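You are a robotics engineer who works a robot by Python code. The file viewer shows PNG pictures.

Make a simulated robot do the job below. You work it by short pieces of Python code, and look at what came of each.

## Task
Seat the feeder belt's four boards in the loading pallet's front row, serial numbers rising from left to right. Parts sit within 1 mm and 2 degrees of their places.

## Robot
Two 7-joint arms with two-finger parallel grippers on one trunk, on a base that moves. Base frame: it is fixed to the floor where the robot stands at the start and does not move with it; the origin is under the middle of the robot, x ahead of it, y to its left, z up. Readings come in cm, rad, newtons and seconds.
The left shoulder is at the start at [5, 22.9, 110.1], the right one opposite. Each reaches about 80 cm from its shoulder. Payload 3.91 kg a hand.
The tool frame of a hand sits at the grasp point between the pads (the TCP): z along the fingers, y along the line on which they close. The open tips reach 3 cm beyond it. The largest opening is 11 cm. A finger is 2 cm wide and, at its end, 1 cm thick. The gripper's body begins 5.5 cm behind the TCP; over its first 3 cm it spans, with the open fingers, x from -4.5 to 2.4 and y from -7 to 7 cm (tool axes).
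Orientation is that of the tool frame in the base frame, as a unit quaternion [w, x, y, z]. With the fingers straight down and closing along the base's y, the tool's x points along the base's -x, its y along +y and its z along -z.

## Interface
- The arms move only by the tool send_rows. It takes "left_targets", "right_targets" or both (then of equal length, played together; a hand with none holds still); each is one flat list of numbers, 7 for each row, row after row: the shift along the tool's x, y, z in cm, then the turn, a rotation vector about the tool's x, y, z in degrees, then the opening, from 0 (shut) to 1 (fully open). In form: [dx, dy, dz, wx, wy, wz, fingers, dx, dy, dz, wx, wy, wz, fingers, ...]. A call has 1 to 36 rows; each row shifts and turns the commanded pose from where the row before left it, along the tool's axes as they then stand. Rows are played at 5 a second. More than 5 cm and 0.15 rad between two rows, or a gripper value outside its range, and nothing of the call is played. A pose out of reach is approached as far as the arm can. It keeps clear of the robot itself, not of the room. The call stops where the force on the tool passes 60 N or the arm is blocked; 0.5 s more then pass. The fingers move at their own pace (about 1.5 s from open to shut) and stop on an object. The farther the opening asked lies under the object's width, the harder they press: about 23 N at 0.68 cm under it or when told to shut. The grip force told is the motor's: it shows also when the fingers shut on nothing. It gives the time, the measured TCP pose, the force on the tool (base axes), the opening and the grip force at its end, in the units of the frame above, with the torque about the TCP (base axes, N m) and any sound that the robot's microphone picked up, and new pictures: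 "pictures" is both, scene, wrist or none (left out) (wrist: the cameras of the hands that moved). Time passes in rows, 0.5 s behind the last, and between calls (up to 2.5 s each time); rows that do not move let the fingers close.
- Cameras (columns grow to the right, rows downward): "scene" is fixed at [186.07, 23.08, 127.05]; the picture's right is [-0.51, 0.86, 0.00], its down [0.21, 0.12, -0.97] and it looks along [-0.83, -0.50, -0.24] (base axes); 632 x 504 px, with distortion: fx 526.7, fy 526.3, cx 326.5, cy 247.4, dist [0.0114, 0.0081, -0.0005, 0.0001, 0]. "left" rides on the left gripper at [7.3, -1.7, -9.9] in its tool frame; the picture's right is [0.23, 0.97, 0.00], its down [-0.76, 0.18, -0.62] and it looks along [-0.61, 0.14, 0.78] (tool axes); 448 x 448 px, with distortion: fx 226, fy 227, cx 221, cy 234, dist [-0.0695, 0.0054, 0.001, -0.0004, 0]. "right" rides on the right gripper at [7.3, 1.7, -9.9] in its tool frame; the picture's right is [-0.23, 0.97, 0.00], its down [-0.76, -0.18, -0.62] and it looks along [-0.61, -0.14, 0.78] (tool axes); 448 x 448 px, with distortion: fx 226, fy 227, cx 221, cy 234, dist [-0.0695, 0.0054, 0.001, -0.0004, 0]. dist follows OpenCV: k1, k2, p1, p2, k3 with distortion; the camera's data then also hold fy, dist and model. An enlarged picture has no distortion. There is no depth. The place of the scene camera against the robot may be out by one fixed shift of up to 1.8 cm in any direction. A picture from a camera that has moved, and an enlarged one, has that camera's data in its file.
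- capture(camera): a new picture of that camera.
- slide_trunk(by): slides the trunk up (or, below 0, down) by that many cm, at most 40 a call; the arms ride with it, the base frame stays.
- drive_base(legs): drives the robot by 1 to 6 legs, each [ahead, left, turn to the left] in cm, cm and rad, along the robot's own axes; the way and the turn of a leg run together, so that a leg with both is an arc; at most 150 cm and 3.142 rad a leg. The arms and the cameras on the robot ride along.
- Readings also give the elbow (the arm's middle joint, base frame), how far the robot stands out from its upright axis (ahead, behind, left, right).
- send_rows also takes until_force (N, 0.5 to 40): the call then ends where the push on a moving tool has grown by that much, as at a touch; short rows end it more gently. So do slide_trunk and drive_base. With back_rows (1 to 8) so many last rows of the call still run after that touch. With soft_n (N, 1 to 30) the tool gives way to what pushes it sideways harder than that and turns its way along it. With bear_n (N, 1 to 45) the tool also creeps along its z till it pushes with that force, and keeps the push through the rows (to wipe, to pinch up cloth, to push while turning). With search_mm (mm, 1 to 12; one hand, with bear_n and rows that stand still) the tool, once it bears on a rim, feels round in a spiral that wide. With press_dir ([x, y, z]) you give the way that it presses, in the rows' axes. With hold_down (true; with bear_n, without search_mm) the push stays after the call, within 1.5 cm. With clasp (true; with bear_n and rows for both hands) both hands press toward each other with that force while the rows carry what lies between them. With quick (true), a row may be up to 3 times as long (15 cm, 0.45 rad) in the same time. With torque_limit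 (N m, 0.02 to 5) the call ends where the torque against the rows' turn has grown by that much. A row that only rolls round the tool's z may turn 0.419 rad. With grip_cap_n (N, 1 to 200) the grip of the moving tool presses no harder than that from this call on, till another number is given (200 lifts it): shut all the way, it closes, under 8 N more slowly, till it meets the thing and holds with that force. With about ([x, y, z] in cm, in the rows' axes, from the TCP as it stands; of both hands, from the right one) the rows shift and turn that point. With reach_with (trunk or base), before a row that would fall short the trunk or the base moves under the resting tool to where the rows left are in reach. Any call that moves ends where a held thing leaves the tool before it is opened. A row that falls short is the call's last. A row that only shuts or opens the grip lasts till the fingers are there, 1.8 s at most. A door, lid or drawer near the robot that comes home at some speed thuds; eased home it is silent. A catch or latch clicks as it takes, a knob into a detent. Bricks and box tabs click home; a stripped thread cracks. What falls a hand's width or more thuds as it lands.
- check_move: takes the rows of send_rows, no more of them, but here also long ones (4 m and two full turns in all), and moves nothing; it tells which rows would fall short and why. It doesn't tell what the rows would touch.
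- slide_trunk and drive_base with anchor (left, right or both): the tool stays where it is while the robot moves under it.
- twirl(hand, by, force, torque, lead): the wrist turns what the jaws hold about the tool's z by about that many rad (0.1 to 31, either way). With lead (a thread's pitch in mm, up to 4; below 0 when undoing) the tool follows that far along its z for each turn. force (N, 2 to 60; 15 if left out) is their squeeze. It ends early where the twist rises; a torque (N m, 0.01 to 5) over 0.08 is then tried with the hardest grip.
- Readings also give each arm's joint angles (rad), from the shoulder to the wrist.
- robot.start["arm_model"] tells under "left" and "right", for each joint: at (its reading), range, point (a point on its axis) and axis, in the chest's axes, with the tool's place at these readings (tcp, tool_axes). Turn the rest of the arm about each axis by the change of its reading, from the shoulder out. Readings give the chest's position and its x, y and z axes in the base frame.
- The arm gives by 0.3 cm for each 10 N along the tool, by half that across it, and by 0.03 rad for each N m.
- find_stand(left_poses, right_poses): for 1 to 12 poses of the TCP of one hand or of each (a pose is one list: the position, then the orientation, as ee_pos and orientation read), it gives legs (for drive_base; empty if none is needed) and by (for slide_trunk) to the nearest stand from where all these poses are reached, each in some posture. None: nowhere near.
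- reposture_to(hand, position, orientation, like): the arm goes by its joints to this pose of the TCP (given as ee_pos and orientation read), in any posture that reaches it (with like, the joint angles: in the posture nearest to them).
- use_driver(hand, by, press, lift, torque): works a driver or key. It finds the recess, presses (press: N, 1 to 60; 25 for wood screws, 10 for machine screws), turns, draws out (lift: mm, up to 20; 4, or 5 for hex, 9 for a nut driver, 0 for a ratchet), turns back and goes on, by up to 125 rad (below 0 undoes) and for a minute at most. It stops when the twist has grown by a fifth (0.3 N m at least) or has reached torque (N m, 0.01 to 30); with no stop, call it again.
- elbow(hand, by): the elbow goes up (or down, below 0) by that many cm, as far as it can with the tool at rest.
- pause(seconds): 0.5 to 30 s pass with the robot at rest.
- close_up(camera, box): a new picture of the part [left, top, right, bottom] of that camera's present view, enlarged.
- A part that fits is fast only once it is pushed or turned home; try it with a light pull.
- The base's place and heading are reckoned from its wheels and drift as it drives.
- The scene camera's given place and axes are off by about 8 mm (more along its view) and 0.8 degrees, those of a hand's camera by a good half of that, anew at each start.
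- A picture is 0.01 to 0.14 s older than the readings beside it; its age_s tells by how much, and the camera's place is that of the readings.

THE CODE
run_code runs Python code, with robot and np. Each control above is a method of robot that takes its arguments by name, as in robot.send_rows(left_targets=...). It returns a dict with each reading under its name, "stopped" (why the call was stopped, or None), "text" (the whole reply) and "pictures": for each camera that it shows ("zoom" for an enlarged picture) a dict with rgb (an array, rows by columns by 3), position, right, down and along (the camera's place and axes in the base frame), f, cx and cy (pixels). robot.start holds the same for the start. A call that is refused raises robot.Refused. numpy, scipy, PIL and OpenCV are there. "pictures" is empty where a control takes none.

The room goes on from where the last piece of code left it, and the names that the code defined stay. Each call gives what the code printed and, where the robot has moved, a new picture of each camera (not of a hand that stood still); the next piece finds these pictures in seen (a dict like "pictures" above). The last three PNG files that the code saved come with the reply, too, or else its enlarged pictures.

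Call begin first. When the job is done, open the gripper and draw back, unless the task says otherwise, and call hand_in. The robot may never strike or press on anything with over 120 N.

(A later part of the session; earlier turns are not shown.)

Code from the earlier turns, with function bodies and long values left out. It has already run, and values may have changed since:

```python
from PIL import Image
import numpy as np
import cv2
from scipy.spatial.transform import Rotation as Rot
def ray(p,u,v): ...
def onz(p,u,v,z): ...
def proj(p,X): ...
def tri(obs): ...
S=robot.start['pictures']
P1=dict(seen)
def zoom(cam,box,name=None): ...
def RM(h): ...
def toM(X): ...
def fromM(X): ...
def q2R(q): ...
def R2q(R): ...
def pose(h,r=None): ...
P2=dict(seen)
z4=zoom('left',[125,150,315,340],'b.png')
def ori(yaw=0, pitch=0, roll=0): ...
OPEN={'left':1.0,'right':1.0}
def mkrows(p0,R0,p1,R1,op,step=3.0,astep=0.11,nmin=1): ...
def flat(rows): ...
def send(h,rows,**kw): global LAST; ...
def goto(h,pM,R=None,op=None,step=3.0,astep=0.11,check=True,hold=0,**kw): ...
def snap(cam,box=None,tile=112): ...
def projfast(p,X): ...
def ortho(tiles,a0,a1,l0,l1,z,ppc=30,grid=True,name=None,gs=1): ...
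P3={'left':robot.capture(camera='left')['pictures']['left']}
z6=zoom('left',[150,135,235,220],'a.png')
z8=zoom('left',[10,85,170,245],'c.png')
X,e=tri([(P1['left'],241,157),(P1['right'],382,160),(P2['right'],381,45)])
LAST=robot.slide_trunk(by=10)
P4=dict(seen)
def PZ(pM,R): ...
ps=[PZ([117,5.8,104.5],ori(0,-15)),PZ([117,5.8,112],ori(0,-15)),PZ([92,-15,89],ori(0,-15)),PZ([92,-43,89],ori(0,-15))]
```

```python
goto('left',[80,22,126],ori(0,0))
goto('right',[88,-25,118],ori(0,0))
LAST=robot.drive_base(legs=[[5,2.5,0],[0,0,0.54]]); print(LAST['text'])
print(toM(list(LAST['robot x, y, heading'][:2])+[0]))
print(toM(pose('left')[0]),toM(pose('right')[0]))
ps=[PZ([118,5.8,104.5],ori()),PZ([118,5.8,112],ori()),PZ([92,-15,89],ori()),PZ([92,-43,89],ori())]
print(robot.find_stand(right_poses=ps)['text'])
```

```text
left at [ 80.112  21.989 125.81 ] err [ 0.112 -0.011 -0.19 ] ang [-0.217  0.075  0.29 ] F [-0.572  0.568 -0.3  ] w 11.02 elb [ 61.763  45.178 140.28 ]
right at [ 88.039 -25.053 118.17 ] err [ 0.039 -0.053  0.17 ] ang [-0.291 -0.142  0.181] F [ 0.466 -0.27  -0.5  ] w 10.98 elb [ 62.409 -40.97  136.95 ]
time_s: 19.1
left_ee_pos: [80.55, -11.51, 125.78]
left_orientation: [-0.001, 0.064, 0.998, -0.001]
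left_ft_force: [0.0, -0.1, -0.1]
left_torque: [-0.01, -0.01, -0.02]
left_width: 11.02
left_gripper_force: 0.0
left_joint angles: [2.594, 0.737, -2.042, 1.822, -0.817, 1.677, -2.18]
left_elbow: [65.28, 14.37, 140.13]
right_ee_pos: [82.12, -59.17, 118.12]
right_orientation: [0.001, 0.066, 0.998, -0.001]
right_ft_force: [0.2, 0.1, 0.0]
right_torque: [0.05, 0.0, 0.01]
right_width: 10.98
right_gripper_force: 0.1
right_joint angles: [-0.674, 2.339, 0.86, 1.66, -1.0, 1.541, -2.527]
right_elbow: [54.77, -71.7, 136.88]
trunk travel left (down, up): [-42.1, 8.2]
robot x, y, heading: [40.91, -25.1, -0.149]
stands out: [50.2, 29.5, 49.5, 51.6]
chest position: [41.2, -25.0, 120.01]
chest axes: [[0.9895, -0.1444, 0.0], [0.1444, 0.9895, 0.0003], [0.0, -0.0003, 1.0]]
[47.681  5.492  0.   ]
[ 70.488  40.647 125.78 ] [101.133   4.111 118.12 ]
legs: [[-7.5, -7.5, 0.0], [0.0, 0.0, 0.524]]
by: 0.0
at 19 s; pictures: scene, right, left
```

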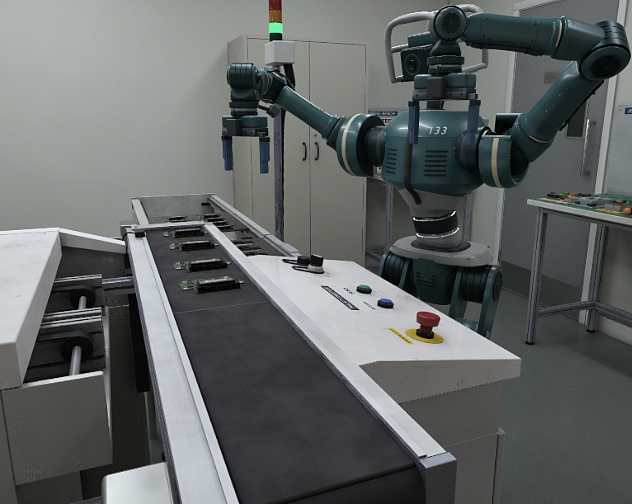

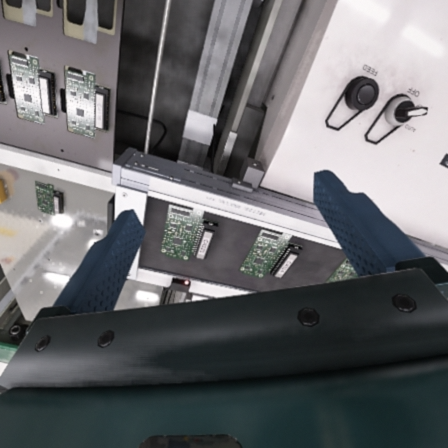

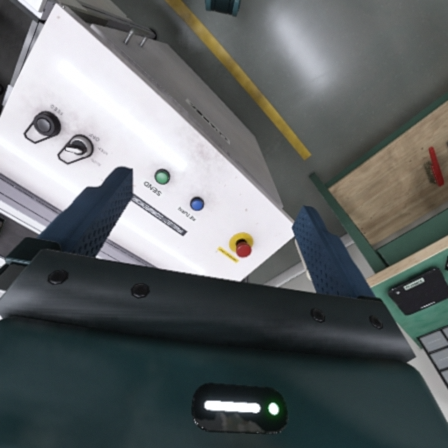

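```python
def chk(h,pts):
    p0,R0=pose(h); rows=[]
    for pM,R in pts:
        rows+=mkrows(p0,R0,fromM(pM),R,1,step=8,astep=0.4); p0,R0=fromM(pM),R
    print(len(rows),robot.check_move(**{h+'_targets':flat(rows)})['text'])
chk('right',[([116,5.8,112],ori()),([116,5.8,104.5],ori())])
chk('right',[([118,5.8,112],ori()),([118,5.8,104.5],ori())])
chk('right',[([120,5.8,112],ori()),([120,5.8,104.5],ori())])
chk('right',[([92,-15,112],ori()),([92,-15,89],ori())])
chk('right',[([92,-43,112],ori()),([92,-43,89],ori())])
```

```text
4 every row is in reach
4 right hand would fall short: row 3, 4 (row 3: joint 1, 2 at its end (1 is at the shoulder); short by 1.3 cm and 0.035 rad; another posture of the arm reaches the last pose; with reach_with the robot looks for a place from which the rows are in reach)
4 right hand would fall short: row 3, 4 (row 3: joint 1, 2 at its end (1 is at the shoulder); short by 3.4 cm and 0.087 rad; another posture of the arm reaches the last pose; with reach_with the robot looks for a place from which the rows are in reach)
6 every row is in reach
10 right hand would fall short: row 7, 8, 9, 10 (row 7: joint 6, 7 at its end (1 is at the shoulder); short by 3.1 cm and 0.035 rad; another posture of the arm reaches the last pose; with reach_with the robot looks for a place from which the rows are in reach)
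at 19 s; pictures: scene
```

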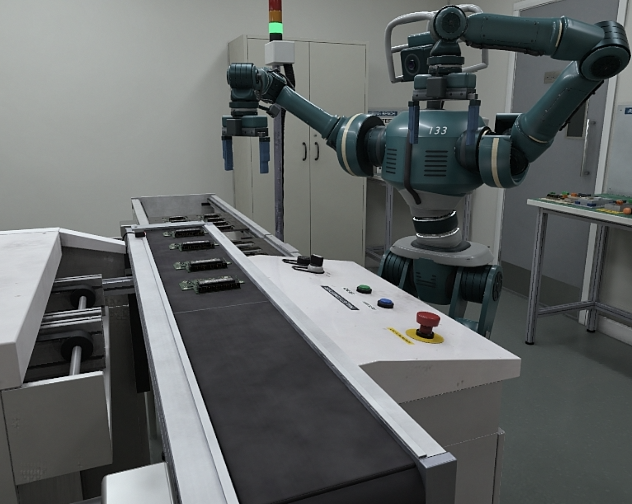

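```python
from scipy.optimize import least_squares
AM=robot.start['arm_model']
def fk(h,q,r=None,full=False):
    r=r or LAST; m=AM[h]
    R=np.eye(3);t=np.zeros(3);pts=[]
    for i in range(7):
        pt=np.array(m['point'][i]);ax=np.array(m['axis'][i]);ax=ax/np.linalg.norm(ax)
        pts.append(R@pt+t)
        Ri=Rot.from_rotvec(ax*(q[i]-m['at'][i])).as_matrix()
        t=R@(pt-Ri@pt)+t;R=R@Ri
    C=np.array(r['chest axes']).T;c=np.array(r['chest position'])
    p=C@(R@np.array(m['tcp'])+t)+c;Rt=C@R@np.array(m['tool_axes']).T
    if full: return p,Rt,[C@x+c for x in pts]
    return p,Rt
print(fk('right',LAST['right_joint angles']),pose('right'))
def ik(h,pM,R,q0,w=0.0,r=None):
    rg=np.array(AM[h]['range']);mid=rg.mean(1);half=(rg[:,1]-rg[:,0])/2
    def f(q):
        p,Rt=fk(h,q,r)
        return np.r_[(p-fromM(pM)),20*Rot.from_matrix(Rt@R.T).as_rotvec(),w*((q-mid)/half)**3,0.01*(q-q0)]
    s=least_squares(f,np.clip(q0,rg[:,0]+1e-3,rg[:,1]-1e-3),bounds=(rg[:,0],rg[:,1]))
    q=s.x;return q,np.linalg.norm(s.fun[:6]),np.min(np.minimum(q-rg[:,0],rg[:,1]-q))
rng=np.random.default_rng(0);rg=np.array(AM['right']['range'])
for pM in ([117,5.8,104.5],[117,5.8,111],[92,-15,89],[92,-43,89]):
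    sols=[]
    for k in range(14):
        q,e,m=ik('right',pM,ori(),rng.uniform(rg[:,0],rg[:,1]),w=0.3)
        if e<0.2 and not any(np.linalg.norm(q-s[0])<0.4 for s in sols): sols.append((q,e,m))
    print(pM)
    for q,e,m in sols: print('  ',q,round(m,2),'elbow',toM(fk('right',q,full=True)[2][3]))
```

```text
(array([ 82.123, -59.131, 118.061]), array([[-0.992,  0.129,  0.001],
       [ 0.129,  0.992, -0.002],
       [-0.002, -0.002, -1.   ]])) (array([ 82.12, -59.17, 118.12]), array([[-0.991,  0.132,  0.002],
       [ 0.132,  0.991, -0.002],
       [-0.002, -0.002, -1.   ]]))
[117, 5.8, 104.5]
   [ 1.67   0.66  -1.65   0.93   1.644 -1.603  0.788] 0.4 elbow [ 94.44  -14.049 122.382]
   [ 1.721 -0.244  1.764  0.93  -1.781 -1.534 -0.147] 0.16 elbow [ 87.047   8.257 124.189]
   [ 1.705  0.657 -1.729  0.93  -1.44   1.574 -2.356] 0.43 elbow [ 94.375 -14.003 123.141]
[117, 5.8, 111]
   [ 1.716 -0.225  1.489  0.873  1.536  1.747  3.002] 0.0 elbow [ 87.391   7.75  124.605]
   [ 1.808  0.622 -1.708  0.863  1.715 -1.697  0.757] 0.31 elbow [ 94.019 -13.16  125.917]
   [-1.152  2.566  0.986  0.88   2.056 -1.536  0.714] 0.0 elbow [ 92.977 -12.638 129.935]
   [ 1.839  0.618 -1.783  0.862 -1.37   1.671 -2.39 ] 0.34 elbow [ 93.882 -13.125 126.591]
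[92, -15, 89]
   [-0.623  1.222  0.346  2.207  1.163 -1.504  1.005] 0.31 elbow [ 74.439 -39.238 110.806]
   [-0.039  1.752 -0.538  2.207 -1.779  1.002 -1.971] 0.31 elbow [ 80.449 -37.314 124.51 ]
   [ 0.192  1.703 -0.734  2.207  1.341 -1.063  1.155] 0.31 elbow [ 79.726 -37.991 122.993]
   [ 1.938 -0.132  2.364  2.207 -1.442 -0.767 -1.458] 0.2 elbow [ 87.709   5.285 129.774]
   [ 1.962 -0.107  2.385  2.208  1.688  0.732  1.677] 0.18 elbow [ 87.92    4.544 130.479]
[92, -43, 89]
   [-0.442  2.173 -1.142  1.666  0.181  0.45   2.166] 0.39 elbow [ 83.378 -30.923 134.152]
   [1.694 0.619 1.989 1.666 1.508 1.075 1.414] 0.58 elbow [ 94.154 -16.567 122.176]
   [ 0.841  2.042 -1.661  1.666  1.903 -0.817 -0.004] 0.52 elbow [ 69.683 -41.004 128.051]
   [-0.769  0.76   1.088  1.666  1.03  -1.736 -0.101] 0.27 elbow [ 62.562 -38.285 104.08 ]
at 19 s; pictures: none, as the robot has not moved
```

```python
print(proj(S['scene'],[fromM([75,-55.5,z]) for z in (90,110,130,150)]))
qc=np.array(LAST['right_joint angles'])
tgt=[103,0,120]
q1,e,m=ik('right',tgt,ori(),np.array([1.8,0.9,-1.7,1.4,1.7,-1.6,0.8]),w=0.3);print(q1,e,m)
for s in np.linspace(0,1,11):
    p,Rt,pts=fk('right',qc+(q1-qc)*s,full=True)
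    print(round(s,1),'tcp',toM(p),'wrist',toM(pts[5]),'elb',toM(pts[3]))
```

```text
[[287.591 217.947]
 [286.619 164.71 ]
 [285.587 108.698]
 [284.486  49.624]]
[ 2.203  0.984 -1.833  1.604  1.925 -1.829  1.141] 0.004021878150032515 0.17853557026016498
0.0 tcp [101.111   4.144 118.061] wrist [101.067   4.166 137.061] elb [ 87.26  -22.546 136.864]
0.1 tcp [103.356   3.626 123.35 ] wrist [102.546  -5.48  140.005] elb [ 83.282 -28.396 137.181]
0.2 tcp [107.174   1.118 130.71 ] wrist [102.838 -14.631 140.411] elb [ 79.903 -33.332 135.072]
0.3 tcp [111.998  -5.055 137.169] wrist [102.86  -21.677 138.26 ] elb [ 77.851 -36.824 131.236]
0.4 tcp [117.097 -13.008 138.982] wrist [103.403 -25.413 134.555] elb [ 77.529 -38.562 126.69 ]
0.5 tcp [121.75  -18.141 135.01 ] wrist [104.689 -25.408 130.873] elb [ 78.928 -38.508 122.567]
0.6 tcp [124.581 -17.055 127.816] wrist [106.283 -22.098 128.673] elb [ 81.629 -36.903 119.886]
0.7 tcp [123.793 -10.635 121.244] wrist [107.375 -16.584 128.731] elb [ 84.891 -34.208 119.344]
0.8 tcp [118.774  -3.264 117.561] wrist [107.253 -10.255 130.953] elb [ 87.811 -31.013 121.187]
0.9 tcp [111.053   0.751 117.16 ] wrist [105.687  -4.405 134.642] elb [ 89.504 -27.917 125.18 ]
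1.0 tcp [103.      0.001 119.998] wrist [103.001  -0.001 138.998] elb [ 89.272 -25.425 130.67 ]
at 19 s; pictures: none, as the robot has not moved
```

```python
tgt=[106,2,117]
q1,e,m=ik('right',tgt,ori(),q1,w=0.3);print(q1,e,m)
LAST=robot.reposture_to(hand='right',position=[float(x) for x in fromM(tgt)],orientation=R2q(ori()),like=[float(x) for x in q1]);print(LAST['text'])
chk('right',[([118,5.8,112],ori()),([118,5.8,104.5],ori())])
chk('right',[([92,-15,112],ori()),([92,-15,89],ori())])
chk('right',[([92,-43,112],ori()),([92,-43,89],ori())])
```

```text
[ 2.092  0.92  -1.82   1.501  1.869 -1.763  1.091] 0.0034932568444105334 0.24425444976861255
time_s: 25.5
left_ee_pos: [80.54, -11.47, 125.78]
left_orientation: [-0.001, 0.064, 0.998, -0.001]
left_ft_force: [-0.4, 0.3, -0.2]
left_torque: [0.01, 0.04, -0.02]
left_width: 11.02
left_gripper_force: 0.0
left_joint angles: [2.594, 0.735, -2.042, 1.819, -0.813, 1.681, -2.182]
left_elbow: [65.73, 14.2, 140.02]
right_ee_pos: [84.62, -63.78, 117.02]
right_orientation: [-0.001, 0.325, 0.946, 0.002]
right_ft_force: [0.8, -0.2, 0.8]
right_torque: [0.02, 0.0, 0.01]
right_width: 10.98
right_gripper_force: 0.1
right_joint angles: [2.033, 0.927, -1.731, 1.499, 1.834, -1.801, 1.098]
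right_elbow: [57.33, -74.37, 128.84]
trunk travel left (down, up): [-42.1, 8.2]
robot x, y, heading: [40.91, -25.1, -0.149]
stands out: [53.4, 29.5, 49.5, 53.0]
chest position: [41.27, -24.91, 119.99]
chest axes: [[0.9896, -0.144, 0.0], [0.144, 0.9896, 0.0001], [0.0, -0.0001, 1.0]]
3 every row is in reach
6 every row is in reach
9 every row is in reach
at 25 s; pictures: scene, right
```

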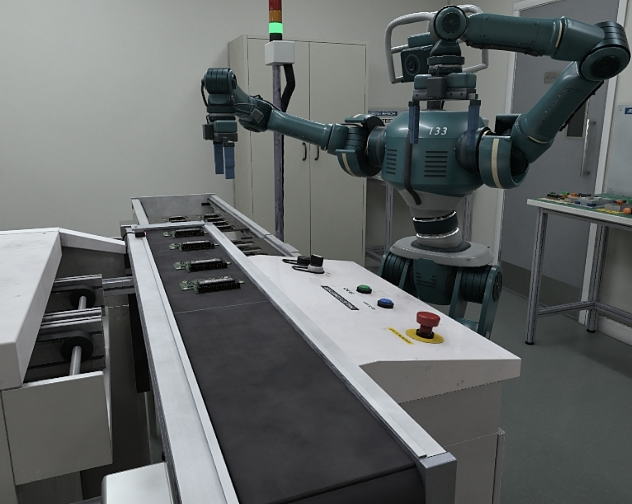

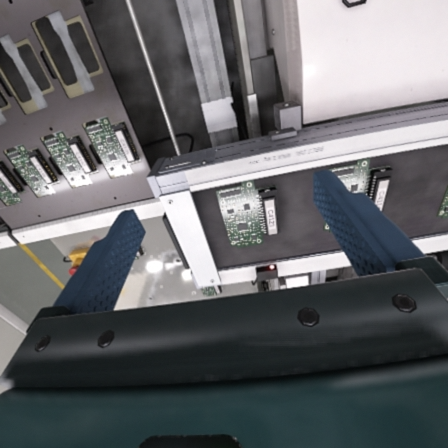

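```python
def cap(h='right'): return robot.capture(camera=h)['pictures'][h]
def snapM(h,a0,a1,l0,l1,z,tile=112,vmax=330):
    p=cap(h)
    pts=np.array([fromM([a,l,z]) for a in np.linspace(a0,a1,12) for l in np.linspace(l0,l1,12)])
    u,v,zz=projfast(p,pts); ok=(u>=0)&(u<448)&(v>=0)&(v<vmax)&(zz>0)
    box=[max(0,u[ok].min()-4),max(0,v[ok].min()-4),min(448,u[ok].max()+4),min(vmax,v[ok].max()+4)]
    box[0]=min(box[0],448-tile);box[1]=min(box[1],448-tile)
    nx=max(1,int(np.ceil((box[2]-box[0]-tile)/(tile*0.85)))+1); ny=max(1,int(np.ceil((box[3]-box[1]-tile)/(tile*0.85)))+1)
    out=[]
    for y in np.linspace(box[1],max(box[1],box[3]-tile),ny):
        for x in np.linspace(box[0],max(box[0],box[2]-tile),nx):
            x=int(x);y=int(y)
            if (ok&(u>x+3)&(u<x+tile-3)&(v>y+3)&(v<y+tile-3)).any(): out.append(zoom(h,[x,y,x+tile,y+tile]))
    return dict(full=p,tiles=out,pose=pose(h),r=LAST)
goto('right',[98,-12,116],ori())
goto('right',[98,-24,104],ori(),hold=3)
V=[]
V.append(snapM('right',82,114,-42,-13,85.4))
_=ortho(V[-1]['tiles'],80,116,-52,-12,85.5,25,name='a.png',gs=2)
```

```text
right at [ 97.925 -11.926 115.97 ] err [-0.075  0.074 -0.03 ] ang [-0.217  0.075 -0.435] F [ 0.489  0.511 -0.3  ] w 10.98 elb [ 83.231 -35.355 123.06 ]
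right at [ 98.072 -24.137 103.85 ] err [ 0.072 -0.137 -0.15 ] ang [-0.071  0.146  0.036] F [0.455 0.23  1.   ] w 10.98 elb [ 73.751 -40.362 116.46 ]
at 29 s; pictures: scene, right, a.png
```

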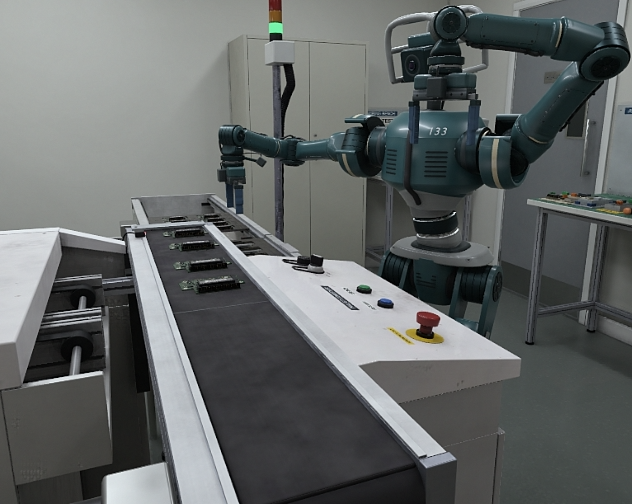

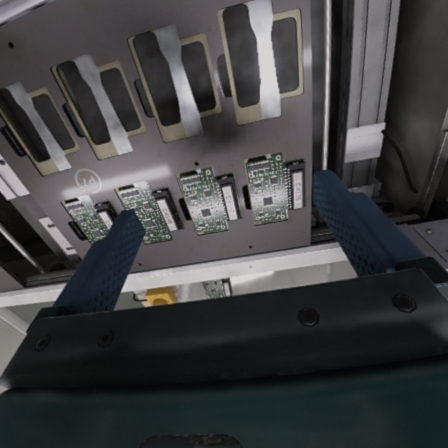

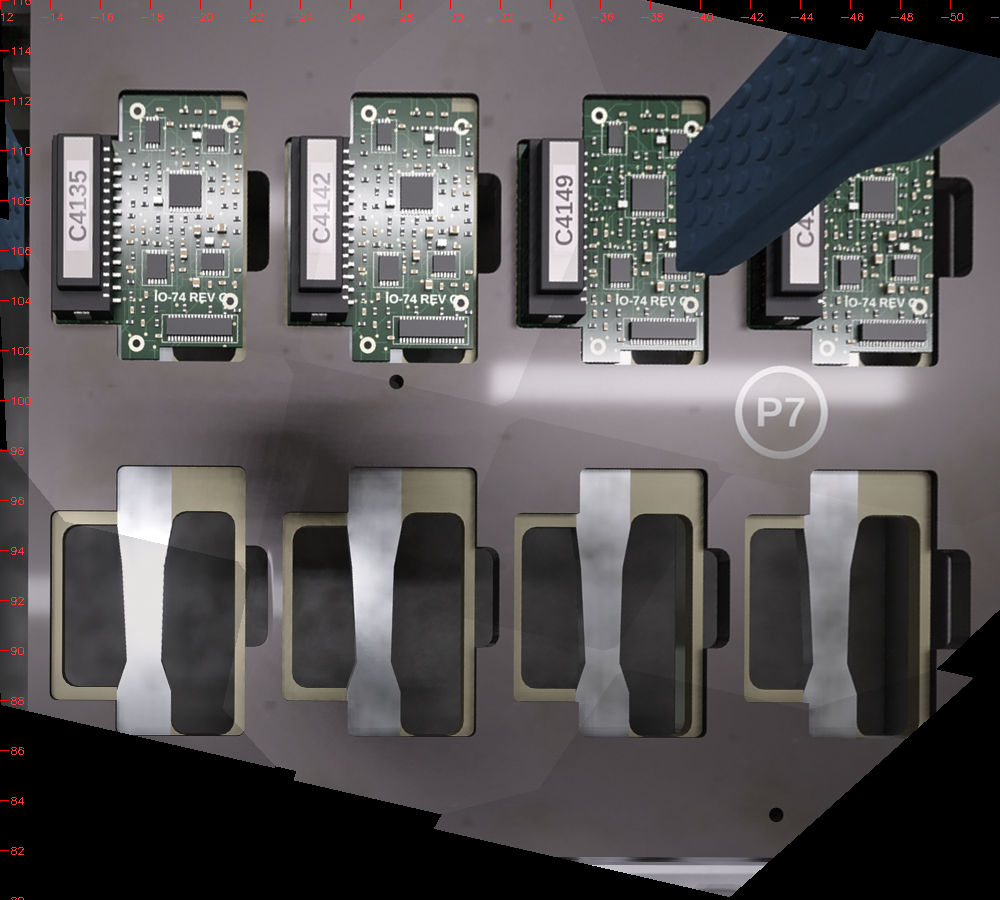

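```python
def goto(h,pM,R=None,op=None,step=3.0,astep=0.11,check=True,hold=0,quiet=False,**kw):
    p0,R0=pose(h); R=R0 if R is None else R
    if op is not None: OPEN[h]=op
    rows=mkrows(p0,R0,fromM(pM),R,OPEN[h],step,astep)
    rows+=[[0,0,0,0,0,0,OPEN[h]]]*hold
    assert len(rows)<=36
    if check:
        c=robot.check_move(**{h+'_targets':flat(rows)})
        if 'every row is in reach' not in c['text']:
            print('CHECK:',c['text']); return None
    r=send(h,rows,**kw)
    p,Rn=pose(h)
    if not quiet: print(h,'at',toM(p),'err',toM(p)-np.array(pM),'ang',np.degrees(Rot.from_matrix(Rn@R.T).as_rotvec()),'F',toM(r[h+'_ft_force']),'w',r[h+'_width'],'elb',toM(r[h+'_elbow']))
    return r
for pM,R in [([100,-22,98],ori()),([100,-21,100],ori(45)),([102,-21,101],ori(85))]:
    if goto('right',pM,R,hold=3):
        V.append(snapM('right',86,113,-32,-13,85.4)); print(len(V[-1]['tiles']),LAST['right_joint angles'])
ims=[ortho(v['tiles'],84,114,-34,-12,85.5,20) for v in V[1:]]
Image.fromarray(np.hstack(ims)).save('a.png')
```

```text
right at [100.141 -21.866  98.04 ] err [0.141 0.134 0.04 ] ang [ 0.071 -0.146  0.073] F [ 0.915 -0.68  -0.1  ] w 10.98 elb [ 76.183 -39.98  117.92 ]
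9 [1.925, 1.752, -1.965, 1.929, 1.497, -1.545, 0.709]
right at [100.043 -21.092 100.02 ] err [ 0.043 -0.092  0.02 ] ang [0.    0.    0.211] F [ 0.145 -1.157  0.   ] w 10.98 elb [ 76.195 -39.881 118.46 ]
9 [1.883, 1.733, -1.869, 1.946, 1.529, -1.597, -0.051]
right at [101.896 -20.96  101.11 ] err [-0.104  0.04   0.11 ] ang [0.    0.    0.026] F [-0.113 -0.343  0.4  ] w 10.98 elb [ 78.068 -39.239 119.39 ]
12 [1.84, 1.677, -1.812, 1.871, 1.552, -1.606, -0.768]
at 35 s; pictures: scene, right, a.png
```

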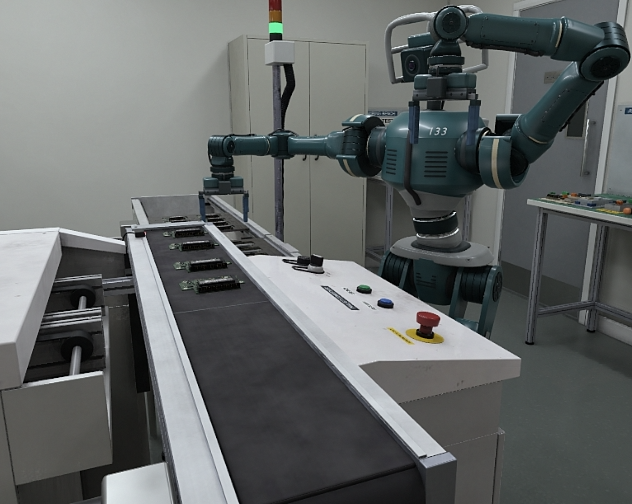

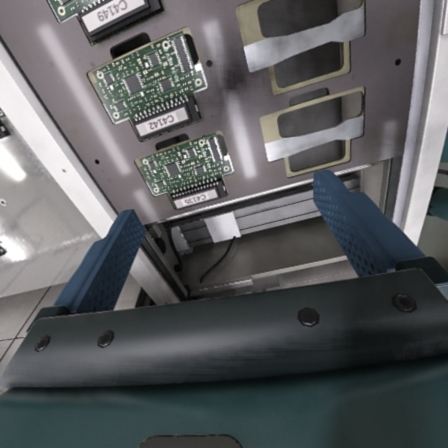

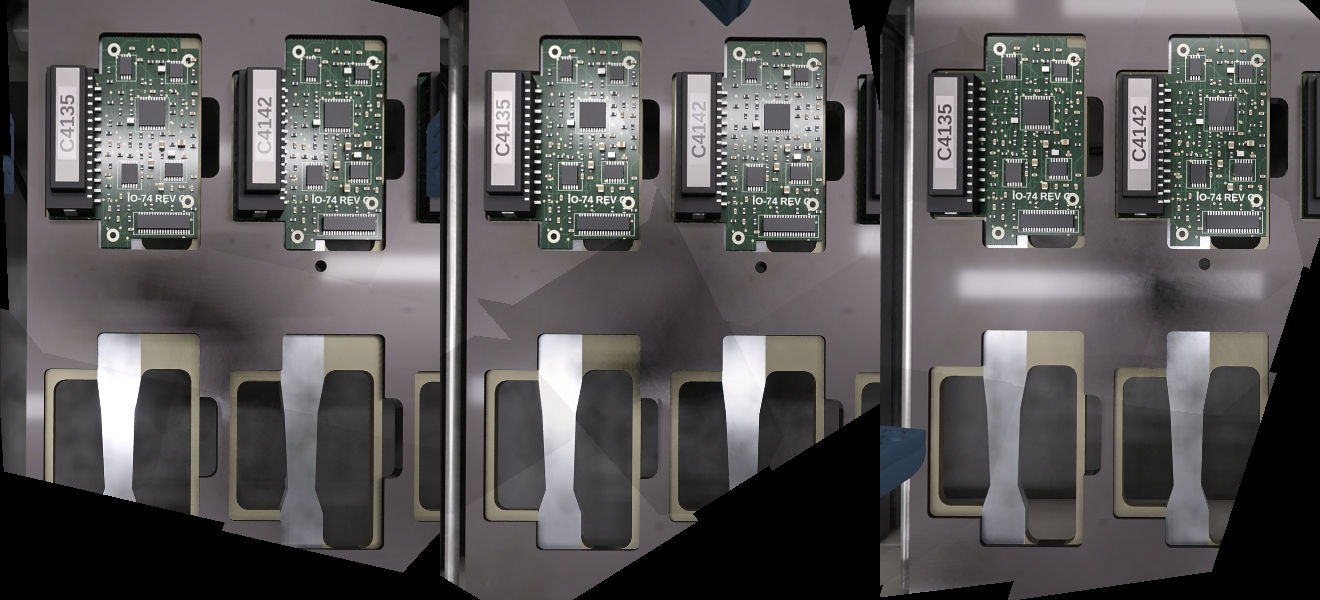

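```python
n0=len(V)
for pM,R in [([99,-25,100],ori(-45)),([101,-25,99],ori(-85)),([98,-23,100],ori(0,22)),([97,-22,95],ori(0,-18)),([104,-21,94],ori(0,0)),([92,-22,96],ori(0,0))]:
    if goto('right',pM,R,hold=3):
        V.append(snapM('right',83,113,-32,-13,85.4)); print(len(V[-1]['tiles']),LAST['right_joint angles'])
ims=[ortho(v['tiles'],82,114,-34,-12,85.5,18) for v in V[n0:]]
while len(ims)<6: ims.append(ims[0]*0)
Image.fromarray(np.vstack([np.hstack(ims[:3]),np.hstack(ims[3:])])).save('a.png')
```

```text
right at [ 99.114 -24.997 100.11 ] err [0.114 0.003 0.11 ] ang [ 0.171 -0.152 -0.251] F [-0.455 -0.23   0.   ] w 10.98 elb [ 73.277 -41.102 117.86 ]
12 [1.796, 1.836, -1.77, 1.936, 1.525, -1.604, 1.414]
right at [100.866 -24.945  98.71 ] err [-0.134  0.055 -0.29 ] ang [-0.063  0.357  0.231] F [-0.393 -0.309 -0.4  ] w 10.98 elb [ 75.234 -40.406 118.46 ]
12 [1.749, 1.775, -1.772, 1.862, 1.525, -1.562, 2.093]
right at [ 97.89  -22.933 100.22 ] err [-0.11   0.067  0.22 ] ang [-0.19  -0.479  0.06 ] F [ 0.359  0.028 -0.2  ] w 10.98 elb [ 79.335 -38.359 119.47 ]
9 [1.653, 1.63, -1.696, 1.716, 1.778, -1.834, 0.63]
right at [ 97.079 -21.98   94.95 ] err [ 0.079  0.02  -0.05 ] ang [-0.028  0.102 -0.322] F [1.    0.021 0.4  ] w 10.98 elb [ 69.578 -42.058 119.5  ]
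12 [1.587, 1.951, -1.852, 2.229, 1.154, -1.161, 0.897]
right at [104.137 -20.868  94.   ] err [0.137 0.132 0.   ] ang [ 0.217 -0.075  0.29 ] F [ 0.185 -0.236 -0.8  ] w 10.98 elb [ 80.251 -37.616 119.55 ]
12 [1.578, 1.588, -1.806, 1.744, 1.534, -1.346, 0.677]
right at [ 92.02  -22.173  95.88 ] err [ 0.02  -0.173 -0.12 ] ang [ 0.108 -0.037  0.181] F [-0.376 -0.168  1.1  ] w 10.98 elb [ 69.656 -41.946 119.12 ]
12 [1.56, 1.953, -1.733, 2.22, 1.471, -1.431, 0.792]
at 50 s; pictures: scene, right, a.png
```

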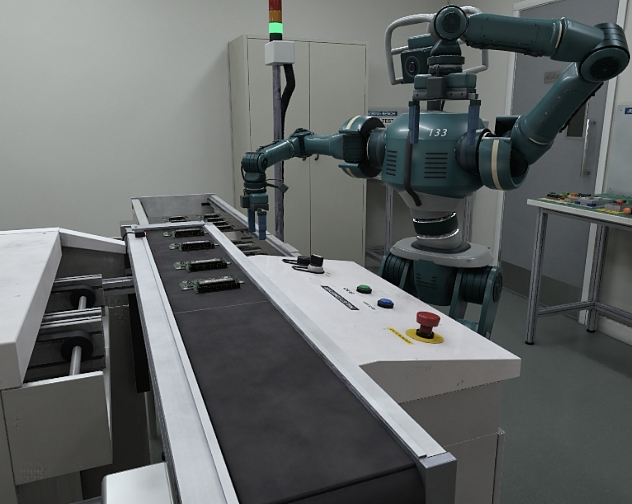

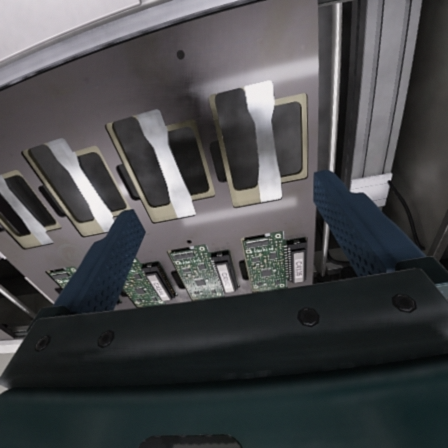

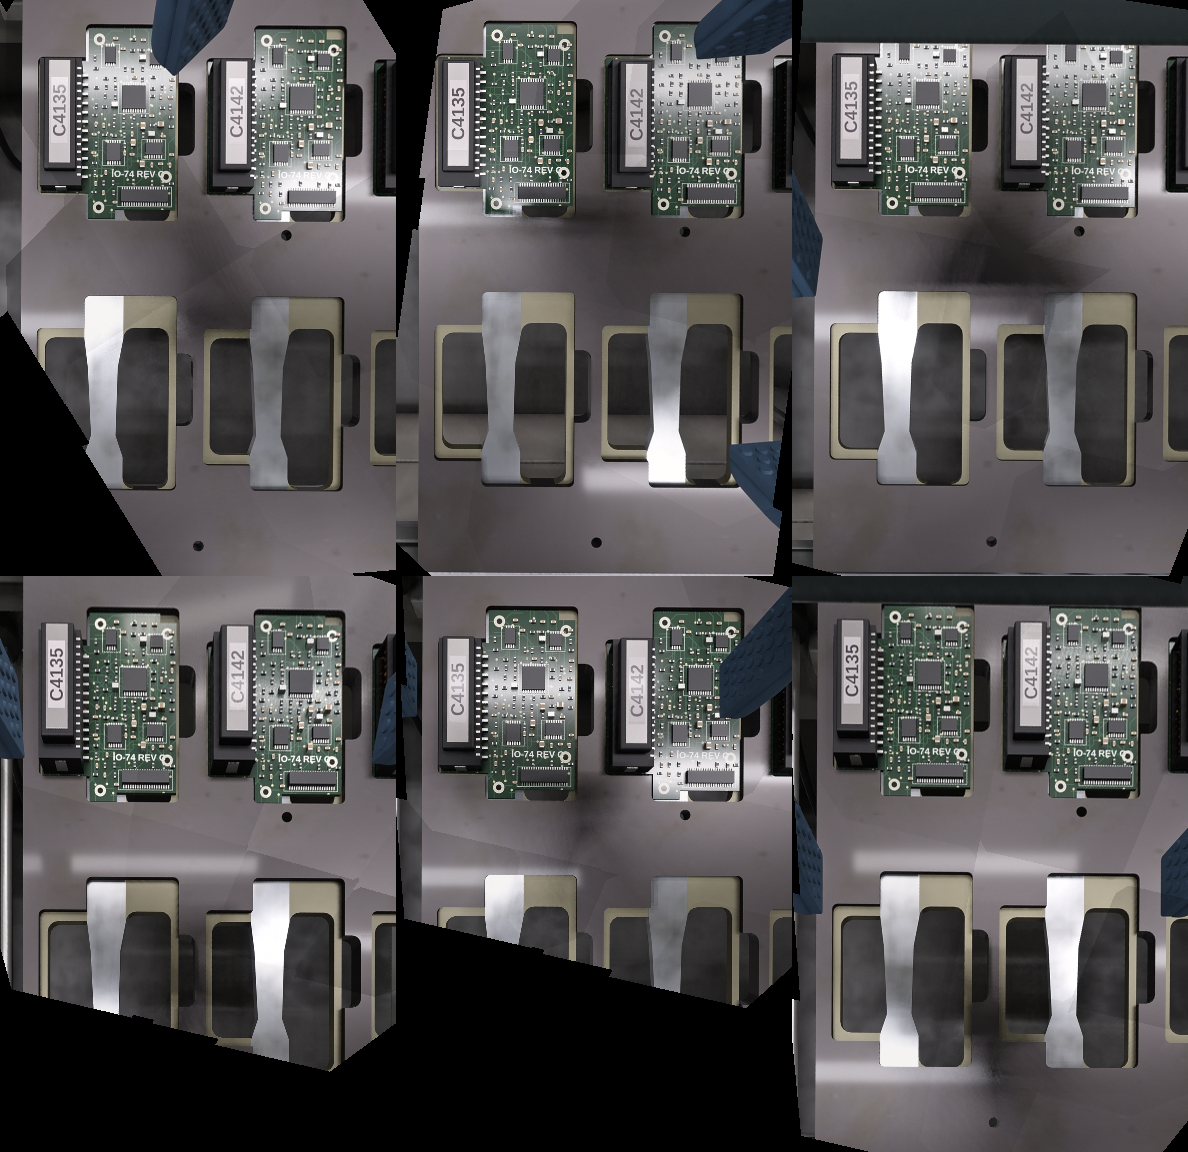

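```python
def gray(im): return cv2.cvtColor(im,cv2.COLOR_RGB2GRAY).astype(np.float32)
def subpix(res):
    _,mv,_,(x,y)=cv2.minMaxLoc(res)
    if x in (0,res.shape[1]-1) or y in (0,res.shape[0]-1): return x,y,0
    dx=0.5*(res[y,x-1]-res[y,x+1])/(res[y,x-1]-2*res[y,x]+res[y,x+1]);dy=0.5*(res[y-1,x]-res[y+1,x])/(res[y-1,x]-2*res[y,x]+res[y+1,x])
    return x+dx,y+dy,mv
PP=60
def synth(kind):
    n=int(0.42*PP);yy,xx=np.mgrid[-n:n+1,-n:n+1]/PP;r=np.hypot(xx,yy)
    t=((r<0.32)&(r>0.155)) if kind=='ring' else (r>0.28)
    return cv2.GaussianBlur(t.astype(np.float32),(0,0),1.2)
def match(tiles,a,l,z,T,s=0.6):
    h,w=T.shape; ha=h/2/PP+s; hl=w/2/PP+s
    ha=round(ha*2*PP)/2/PP; hl=round(hl*2*PP)/2/PP
    im=ortho(tiles,a-ha,a+ha,l-hl,l+hl,z,PP)
    g=gray(im)
    x,y,m=subpix(cv2.matchTemplate(g,T,cv2.TM_CCOEFF_NORMED))
    if (im[int(y):int(y)+h,int(x):int(x)+w].max(2)==0).mean()>0.3: m=0
    return np.array([a+ha-(y+h/2)/PP,l+hl-(x+w/2)/PP,z]),m
feats={}
for i,(a,l) in enumerate([(111.55,-17.65),(102.25,-17.65),(103.95,-21.35),(111.0,-21.4),(111.45,-26.95),(102.15,-26.85),(103.9,-30.6),(110.9,-30.65)]): feats['r%d'%i]=(a,l,85.3,synth('ring'))
feats['h0']=(100.7,-28.0,85.5,synth('hole'));feats['h1']=(83.6,-23.05,85.5,synth('hole'))
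im=ortho(V[1]['tiles'],102,112,-28,-13,87,40,name='a.png')
for k,(a,l) in {'L0':(106.9,-15.6),'L1':(106.8,-24.8)}.items():
    feats[k]=(a,l,87,gray(ortho(V[1]['tiles'],a-1.5,a+1.5,l-.45,l+.45,87,PP)))
obs=[]
for vi,v in enumerate(V):
    s=''
    for k,(a,l,z,T) in feats.items():
        X,m=match(v['tiles'],a,l,z,T)
        s+=' %s:%.2f'%(k,m)
        if m>0.72: obs.append((vi,k,X))
    print(vi,s)
def camR(p):
    R=np.array([p['right'],p['down'],p['along']]).T;u,_,w=np.linalg.svd(R);return u@w
keys=sorted(set(o[1] for o in obs))
def resid(x,useview=True):
    dR=Rot.from_rotvec(x[3:6]).as_matrix();P=x[6:6+3*len(keys)].reshape(-1,3);dv=x[6+3*len(keys):].reshape(-1,6);out=[]
    for vi,k,X in obs:
        p=V[vi]['tiles'][0];R=camR(p);o=np.array(p['position'])
        d=R.T@(fromM(X)-o);d/=np.linalg.norm(d)
        Rv=Rot.from_rotvec(dv[vi,3:]).as_matrix()
        c=(R@dR@Rv).T@(fromM(P[keys.index(k)])-(o+R@(x[:3]+dv[vi,:3])))
        out+=list(np.cross(c,d)/0.012)
    return np.r_[out,dv[:,:3].ravel()/0.03,dv[:,3:].ravel()/0.001]
x0=np.r_[np.zeros(6),np.array([feats[k][:3] for k in keys]).ravel(),np.zeros(6*len(V))]
sol=least_squares(resid,x0,loss='soft_l1');x=sol.x
cov=np.linalg.inv(sol.jac.T@sol.jac)
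print('dp',x[:3],'dr deg',np.degrees(x[3:6]),'sd',np.sqrt(np.diag(cov))[:3],np.degrees(np.sqrt(np.diag(cov))[3:6]))
for k,Pk in zip(keys,x[6:].reshape(-1,3)): print(k,Pk)
print('rms',np.sqrt(np.mean(sol.fun[:3*len(obs)]**2))*0.012)
dv=x[6+3*len(keys):].reshape(-1,6);print(np.c_[dv[:,:3],np.degrees(dv[:,3:])])
```

```text
0  r0:0.90 r1:0.90 r2:0.81 r3:0.85 r4:0.91 r5:0.91 r6:0.83 r7:0.87 h0:0.97 h1:0.00 L0:0.83 L1:0.72
1  r0:0.91 r1:0.91 r2:0.80 r3:0.85 r4:0.92 r5:0.90 r6:0.82 r7:0.87 h0:0.93 h1:0.00 L0:1.00 L1:1.00
2  r0:0.90 r1:0.91 r2:0.80 r3:0.83 r4:0.91 r5:0.91 r6:0.80 r7:0.85 h0:0.96 h1:0.00 L0:0.73 L1:0.57
3  r0:0.90 r1:0.92 r2:0.80 r3:0.86 r4:0.89 r5:0.91 r6:0.79 r7:0.85 h0:0.93 h1:0.00 L0:0.89 L1:0.86
4  r0:0.88 r1:0.90 r2:0.80 r3:0.39 r4:0.90 r5:0.86 r6:0.44 r7:0.87 h0:0.96 h1:0.97 L0:0.76 L1:0.76
5  r0:0.89 r1:0.81 r2:0.81 r3:0.84 r4:0.00 r5:0.90 r6:0.81 r7:0.34 h0:0.94 h1:0.99 L0:0.90 L1:0.76
6  r0:0.45 r1:0.91 r2:0.81 r3:0.37 r4:0.45 r5:0.91 r6:0.57 r7:0.39 h0:0.96 h1:0.94 L0:0.84 L1:0.79
7  r0:0.92 r1:0.90 r2:0.81 r3:0.66 r4:0.92 r5:0.90 r6:0.84 r7:0.78 h0:0.99 h1:0.00 L0:0.88 L1:0.93
8  r0:0.90 r1:0.90 r2:0.79 r3:0.84 r4:0.92 r5:0.63 r6:0.53 r7:0.86 h0:0.97 h1:0.00 L0:0.65 L1:0.60
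9  r0:0.91 r1:0.91 r2:0.82 r3:0.81 r4:0.93 r5:0.91 r6:0.83 r7:0.78 h0:0.99 h1:0.92 L0:0.89 L1:0.64
dp [ 0.066 -0.346  0.828] dr deg [-0.011 -0.249 -0.515] sd [0.046 0.078 0.102] [0.076 0.145 0.182]
L0 [107.151 -15.65   86.111]
L1 [107.125 -24.849  86.148]
h0 [100.952 -28.064  84.9  ]
h1 [ 83.858 -23.32   84.975]
r0 [111.709 -17.749  84.696]
r1 [102.47  -17.745  84.717]
r2 [104.172 -21.456  84.727]
r3 [111.196 -21.459  84.716]
r4 [111.688 -26.954  84.73 ]
r5 [102.455 -26.942  84.752]
r6 [104.155 -30.645  84.765]
r7 [111.172 -30.659  84.756]
rms 0.001915206569877607
[[-0.014  0.028  0.085 -0.058 -0.046  0.007]
 [ 0.044  0.034  0.019 -0.044  0.083 -0.007]
 [-0.071  0.01   0.014 -0.003 -0.04  -0.031]
 [ 0.038  0.006 -0.075  0.009  0.026  0.023]
 [ 0.023 -0.005  0.042 -0.007  0.052 -0.005]
 [-0.035 -0.087  0.043  0.032 -0.043 -0.012]
 [-0.024 -0.021 -0.02   0.049 -0.061  0.064]
 [-0.028 -0.031 -0.025  0.007 -0.04  -0.023]
 [ 0.069  0.032 -0.077 -0.036  0.03   0.053]
 [ 0.009 -0.008 -0.016  0.043  0.059 -0.05 ]]
at 50 s; pictures: a.png
```

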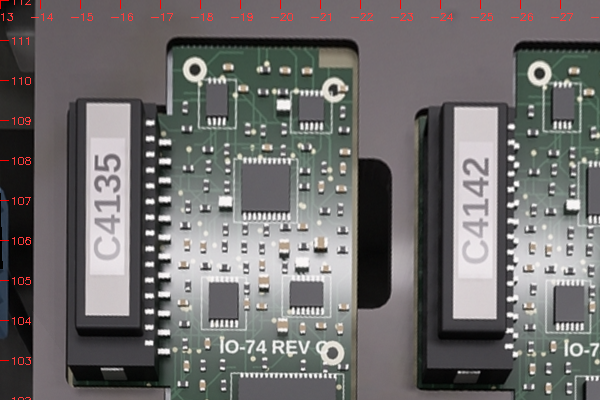

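```python
def resid2(x):
    r=resid(x);n=3*len(obs);dv=x[6+3*len(keys):].reshape(-1,6)
    return np.r_[r[:n]*0.012/0.005,dv[:,:3].ravel()/0.06,dv[:,3:].ravel()/0.0015,x[:3]/0.6,x[3:6]/0.008]
sol=least_squares(resid2,x,loss='soft_l1',f_scale=2);x=sol.x
cov=np.linalg.inv(sol.jac.T@sol.jac)
print('dp',x[:3],'dr deg',np.degrees(x[3:6]),'sd',np.sqrt(np.diag(cov))[:3],np.degrees(np.sqrt(np.diag(cov))[3:6]))
FP=dict(zip(keys,x[6:6+3*len(keys)].reshape(-1,3)));print(FP)
CAL=x[:6].copy();DV=x[6+3*len(keys):].reshape(-1,6).copy()
def fix(p,dv=np.zeros(6)):
    R=camR(p);q=dict(p);q['position']=np.array(p['position'])+R@(CAL[:3]+dv[:3])
    Rn=R@Rot.from_rotvec(CAL[3:]).as_matrix()@Rot.from_rotvec(dv[3:]).as_matrix()
    q['right'],q['down'],q['along']=Rn.T;return q
for v,d in zip(V,DV): v['ft']=[fix(p,d) for p in v['tiles']]
ZB=np.mean([FP['r%d'%i][2] for i in range(8)]);ZP=FP['h0'][2];ZL=FP['L0'][2];print(ZB,ZP,ZL)
_=ortho(V[8]['ft'],101,113.5,-24,-13.5,ZB,80,name='a.png')
_=ortho(V[9]['ft'],86,98.5,-24,-13.5,ZP,80,name='b.png')
```

```text
dp [ 0.042 -0.335  0.775] dr deg [-0.002 -0.209 -0.45 ] sd [0.041 0.092 0.128] [0.056 0.118 0.146]
{'L0': array([107.158, -15.641,  86.12 ]), 'L1': array([107.132, -24.86 ,  86.141]), 'h0': array([100.943, -28.08 ,  84.883]), 'h1': array([ 83.797, -23.323,  84.909]), 'r0': array([111.724, -17.745,  84.701]), 'r1': array([102.468, -17.735,  84.717]), 'r2': array([104.173, -21.456,  84.722]), 'r3': array([111.212, -21.463,  84.712]), 'r4': array([111.704, -26.97 ,  84.72 ]), 'r5': array([102.451, -26.955,  84.737]), 'r6': array([104.155, -30.67 ,  84.745]), 'r7': array([111.187, -30.685,  84.739])}
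84.7239998581936 84.88303391466732 86.12036779473164
at 50 s; pictures: a.png, b.png
```

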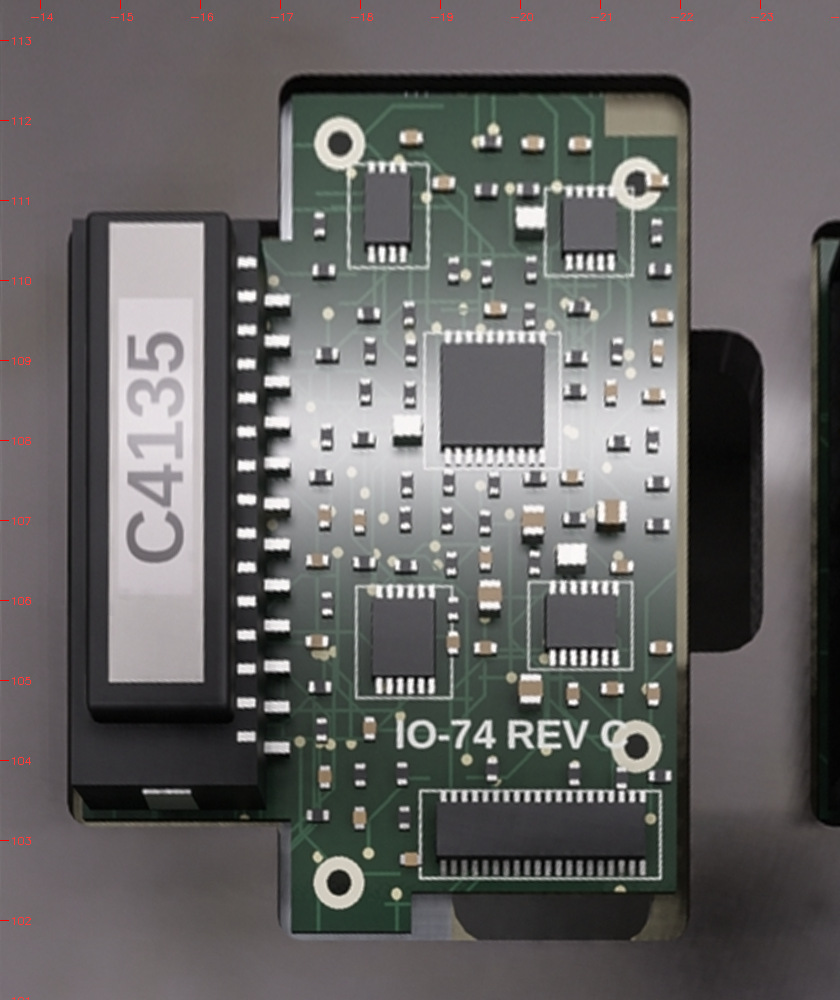

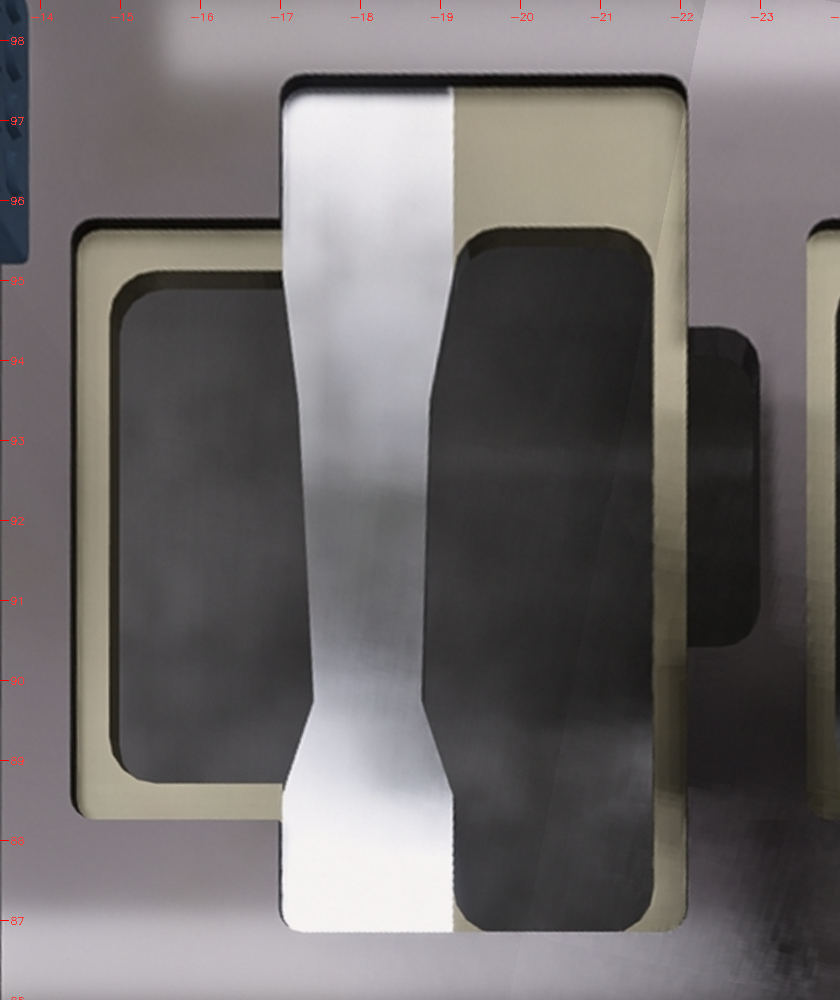

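```python
def virt(tiles,XM,span,n=600):
    """virtual upright pinhole view centred on a point"""
    o=tiles[0]['position'];X=fromM(XM);d=X-o;D=np.linalg.norm(d);d/=D
    r=np.cross(d,[0,0,1.]);r/=np.linalg.norm(r);dn=np.cross(d,r)
    g=(np.arange(n)-(n-1)/2)/n*span
    G=X+g[None,:,None]*r+g[:,None,None]*dn
    out=np.zeros((n,n,3),np.uint8);best=np.zeros((n,n))
    for p in tiles:
        u,v,zz=projfast(p,G);h,w=p['rgb'].shape[:2]
        s=np.minimum(np.minimum(u,w-1-u),np.minimum(v,h-1-v))*(zz>0)
        im=cv2.remap(p['rgb'],u.astype(np.float32),v.astype(np.float32),cv2.INTER_CUBIC)
        m=s>best; out[m]=im[m]; best[m]=s[m]
    return dict(rgb=out,position=o,right=r,down=dn,along=d,f=D*n/span,cx=(n-1)/2,cy=(n-1)/2)
def gam(im,g=0.55): return (255*(im/255.)**g).astype(np.uint8)
W=[virt(V[i]['ft'],[106.5,l,85.4],9) for i,l in [(7,-15.7),(7,-24.9),(3,-15.7),(5,-24.9)]]
Image.fromarray(gam(np.vstack([np.hstack([W[0]['rgb'],W[1]['rgb']]),np.hstack([W[2]['rgb'],W[3]['rgb']])]))).save('a.png')
```

```text
at 50 s; pictures: a.png
```

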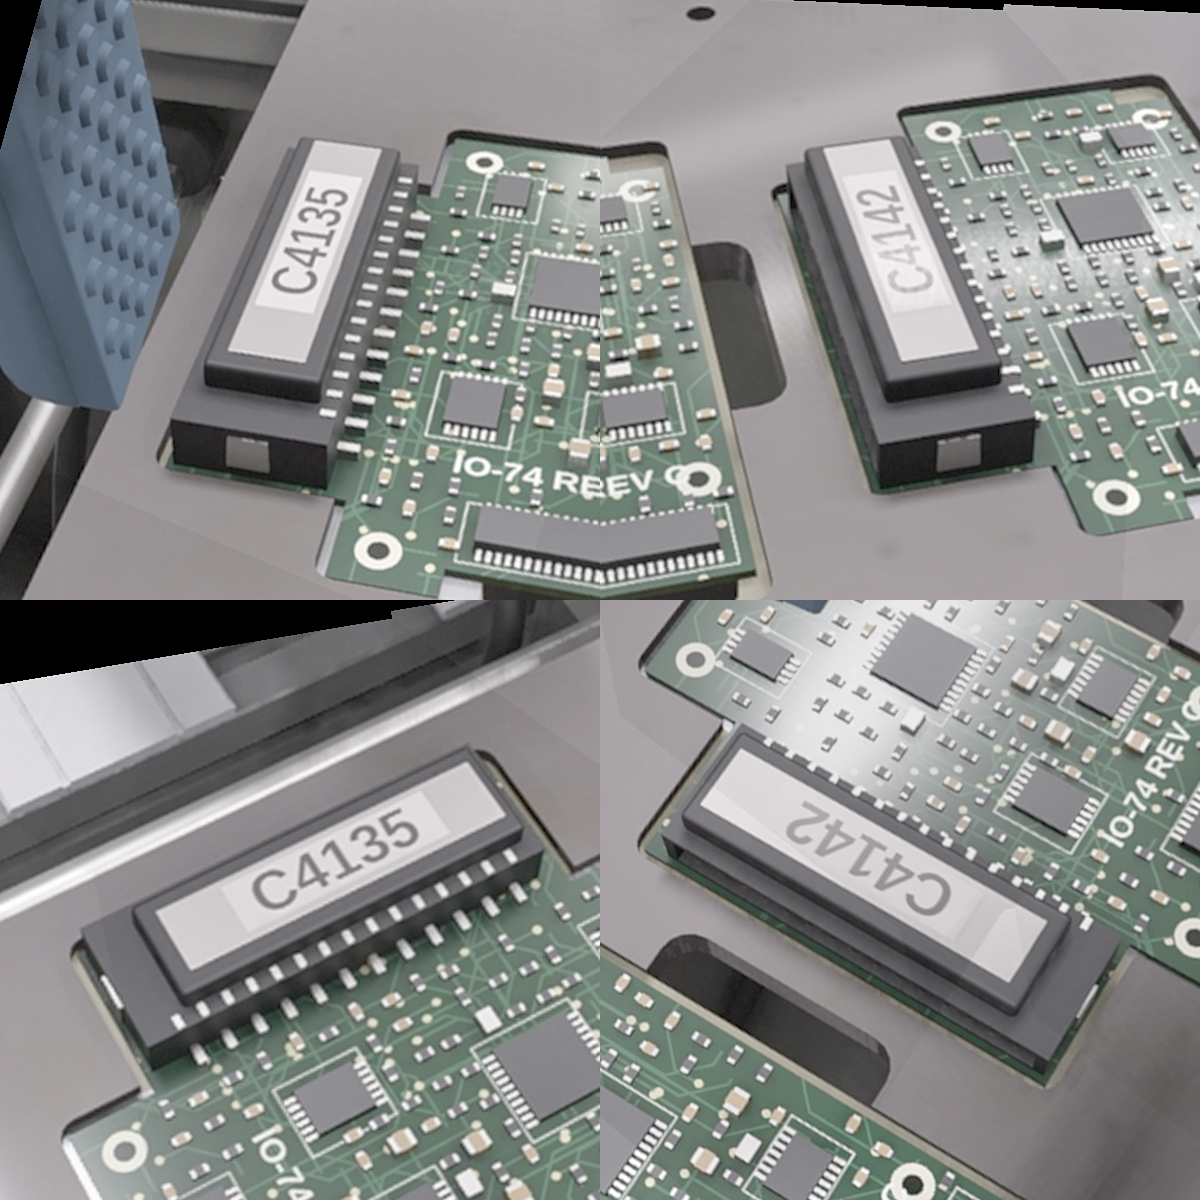

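```python
def onM(p,u,v,axis,val):
    o,d=ray(p,u,v);o=toM(o);d=toM(d);return o+d*(val-o[axis])/d[axis]
A=W[0]
b0=onM(A,173,463,2,ZB);b1=onM(A,327,487,2,ZB);print('base bottom',b0,b1)
print('base top',onM(A,172,420,0,b0[0]),onM(A,328,444,0,b1[0]))
zt=onM(A,172,420,0,b0[0])[2]
print('base far',onM(A,287,149,2,zt),onM(A,417,166,2,zt))
c0=onM(A,205,386,2,zt);c1=onM(A,320,403,2,zt);print('cap bottom',c0,c1,'cap top',onM(A,205,362,0,c0[0]),onM(A,321,379,0,c1[0]))
print('cap far',onM(A,300,138,2,ZL),onM(A,399,149,2,ZL))
# pocket edges: use only edges on the side nearest to the camera (occluding rim) or dark walls
def prof(tiles,z,a0,a1,l0,l1,axis,ppc=200):
    im=ortho(tiles,a0,a1,l0,l1,z,ppc).astype(float)
    pr=im.mean(1-axis)
    c=(a1 if axis==0 else l1)-(np.arange(len(pr))+.5)/ppc
    return c,pr
import matplotlib
```

```text
base bottom [103.388 -14.63   84.724] [103.438 -16.826  84.724]
base top [103.388 -14.657  85.558] [103.438 -16.831  85.551]
base far [110.1   -14.62   85.558] [110.121 -16.815  85.558]
cap bottom [104.155 -14.905  85.558] [104.192 -16.547  85.558] cap top [104.155 -14.922  86.01 ] [104.192 -16.557  86.007]
cap far [109.657 -14.949  86.12 ] [109.723 -16.569  86.12 ]
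Traceback (most recent call last):
  File "code26", line 17, in <module>
    import matplotlib
ModuleNotFoundError: No module named 'matplotlib'
at 50 s; pictures: none, as the robot has not moved
```

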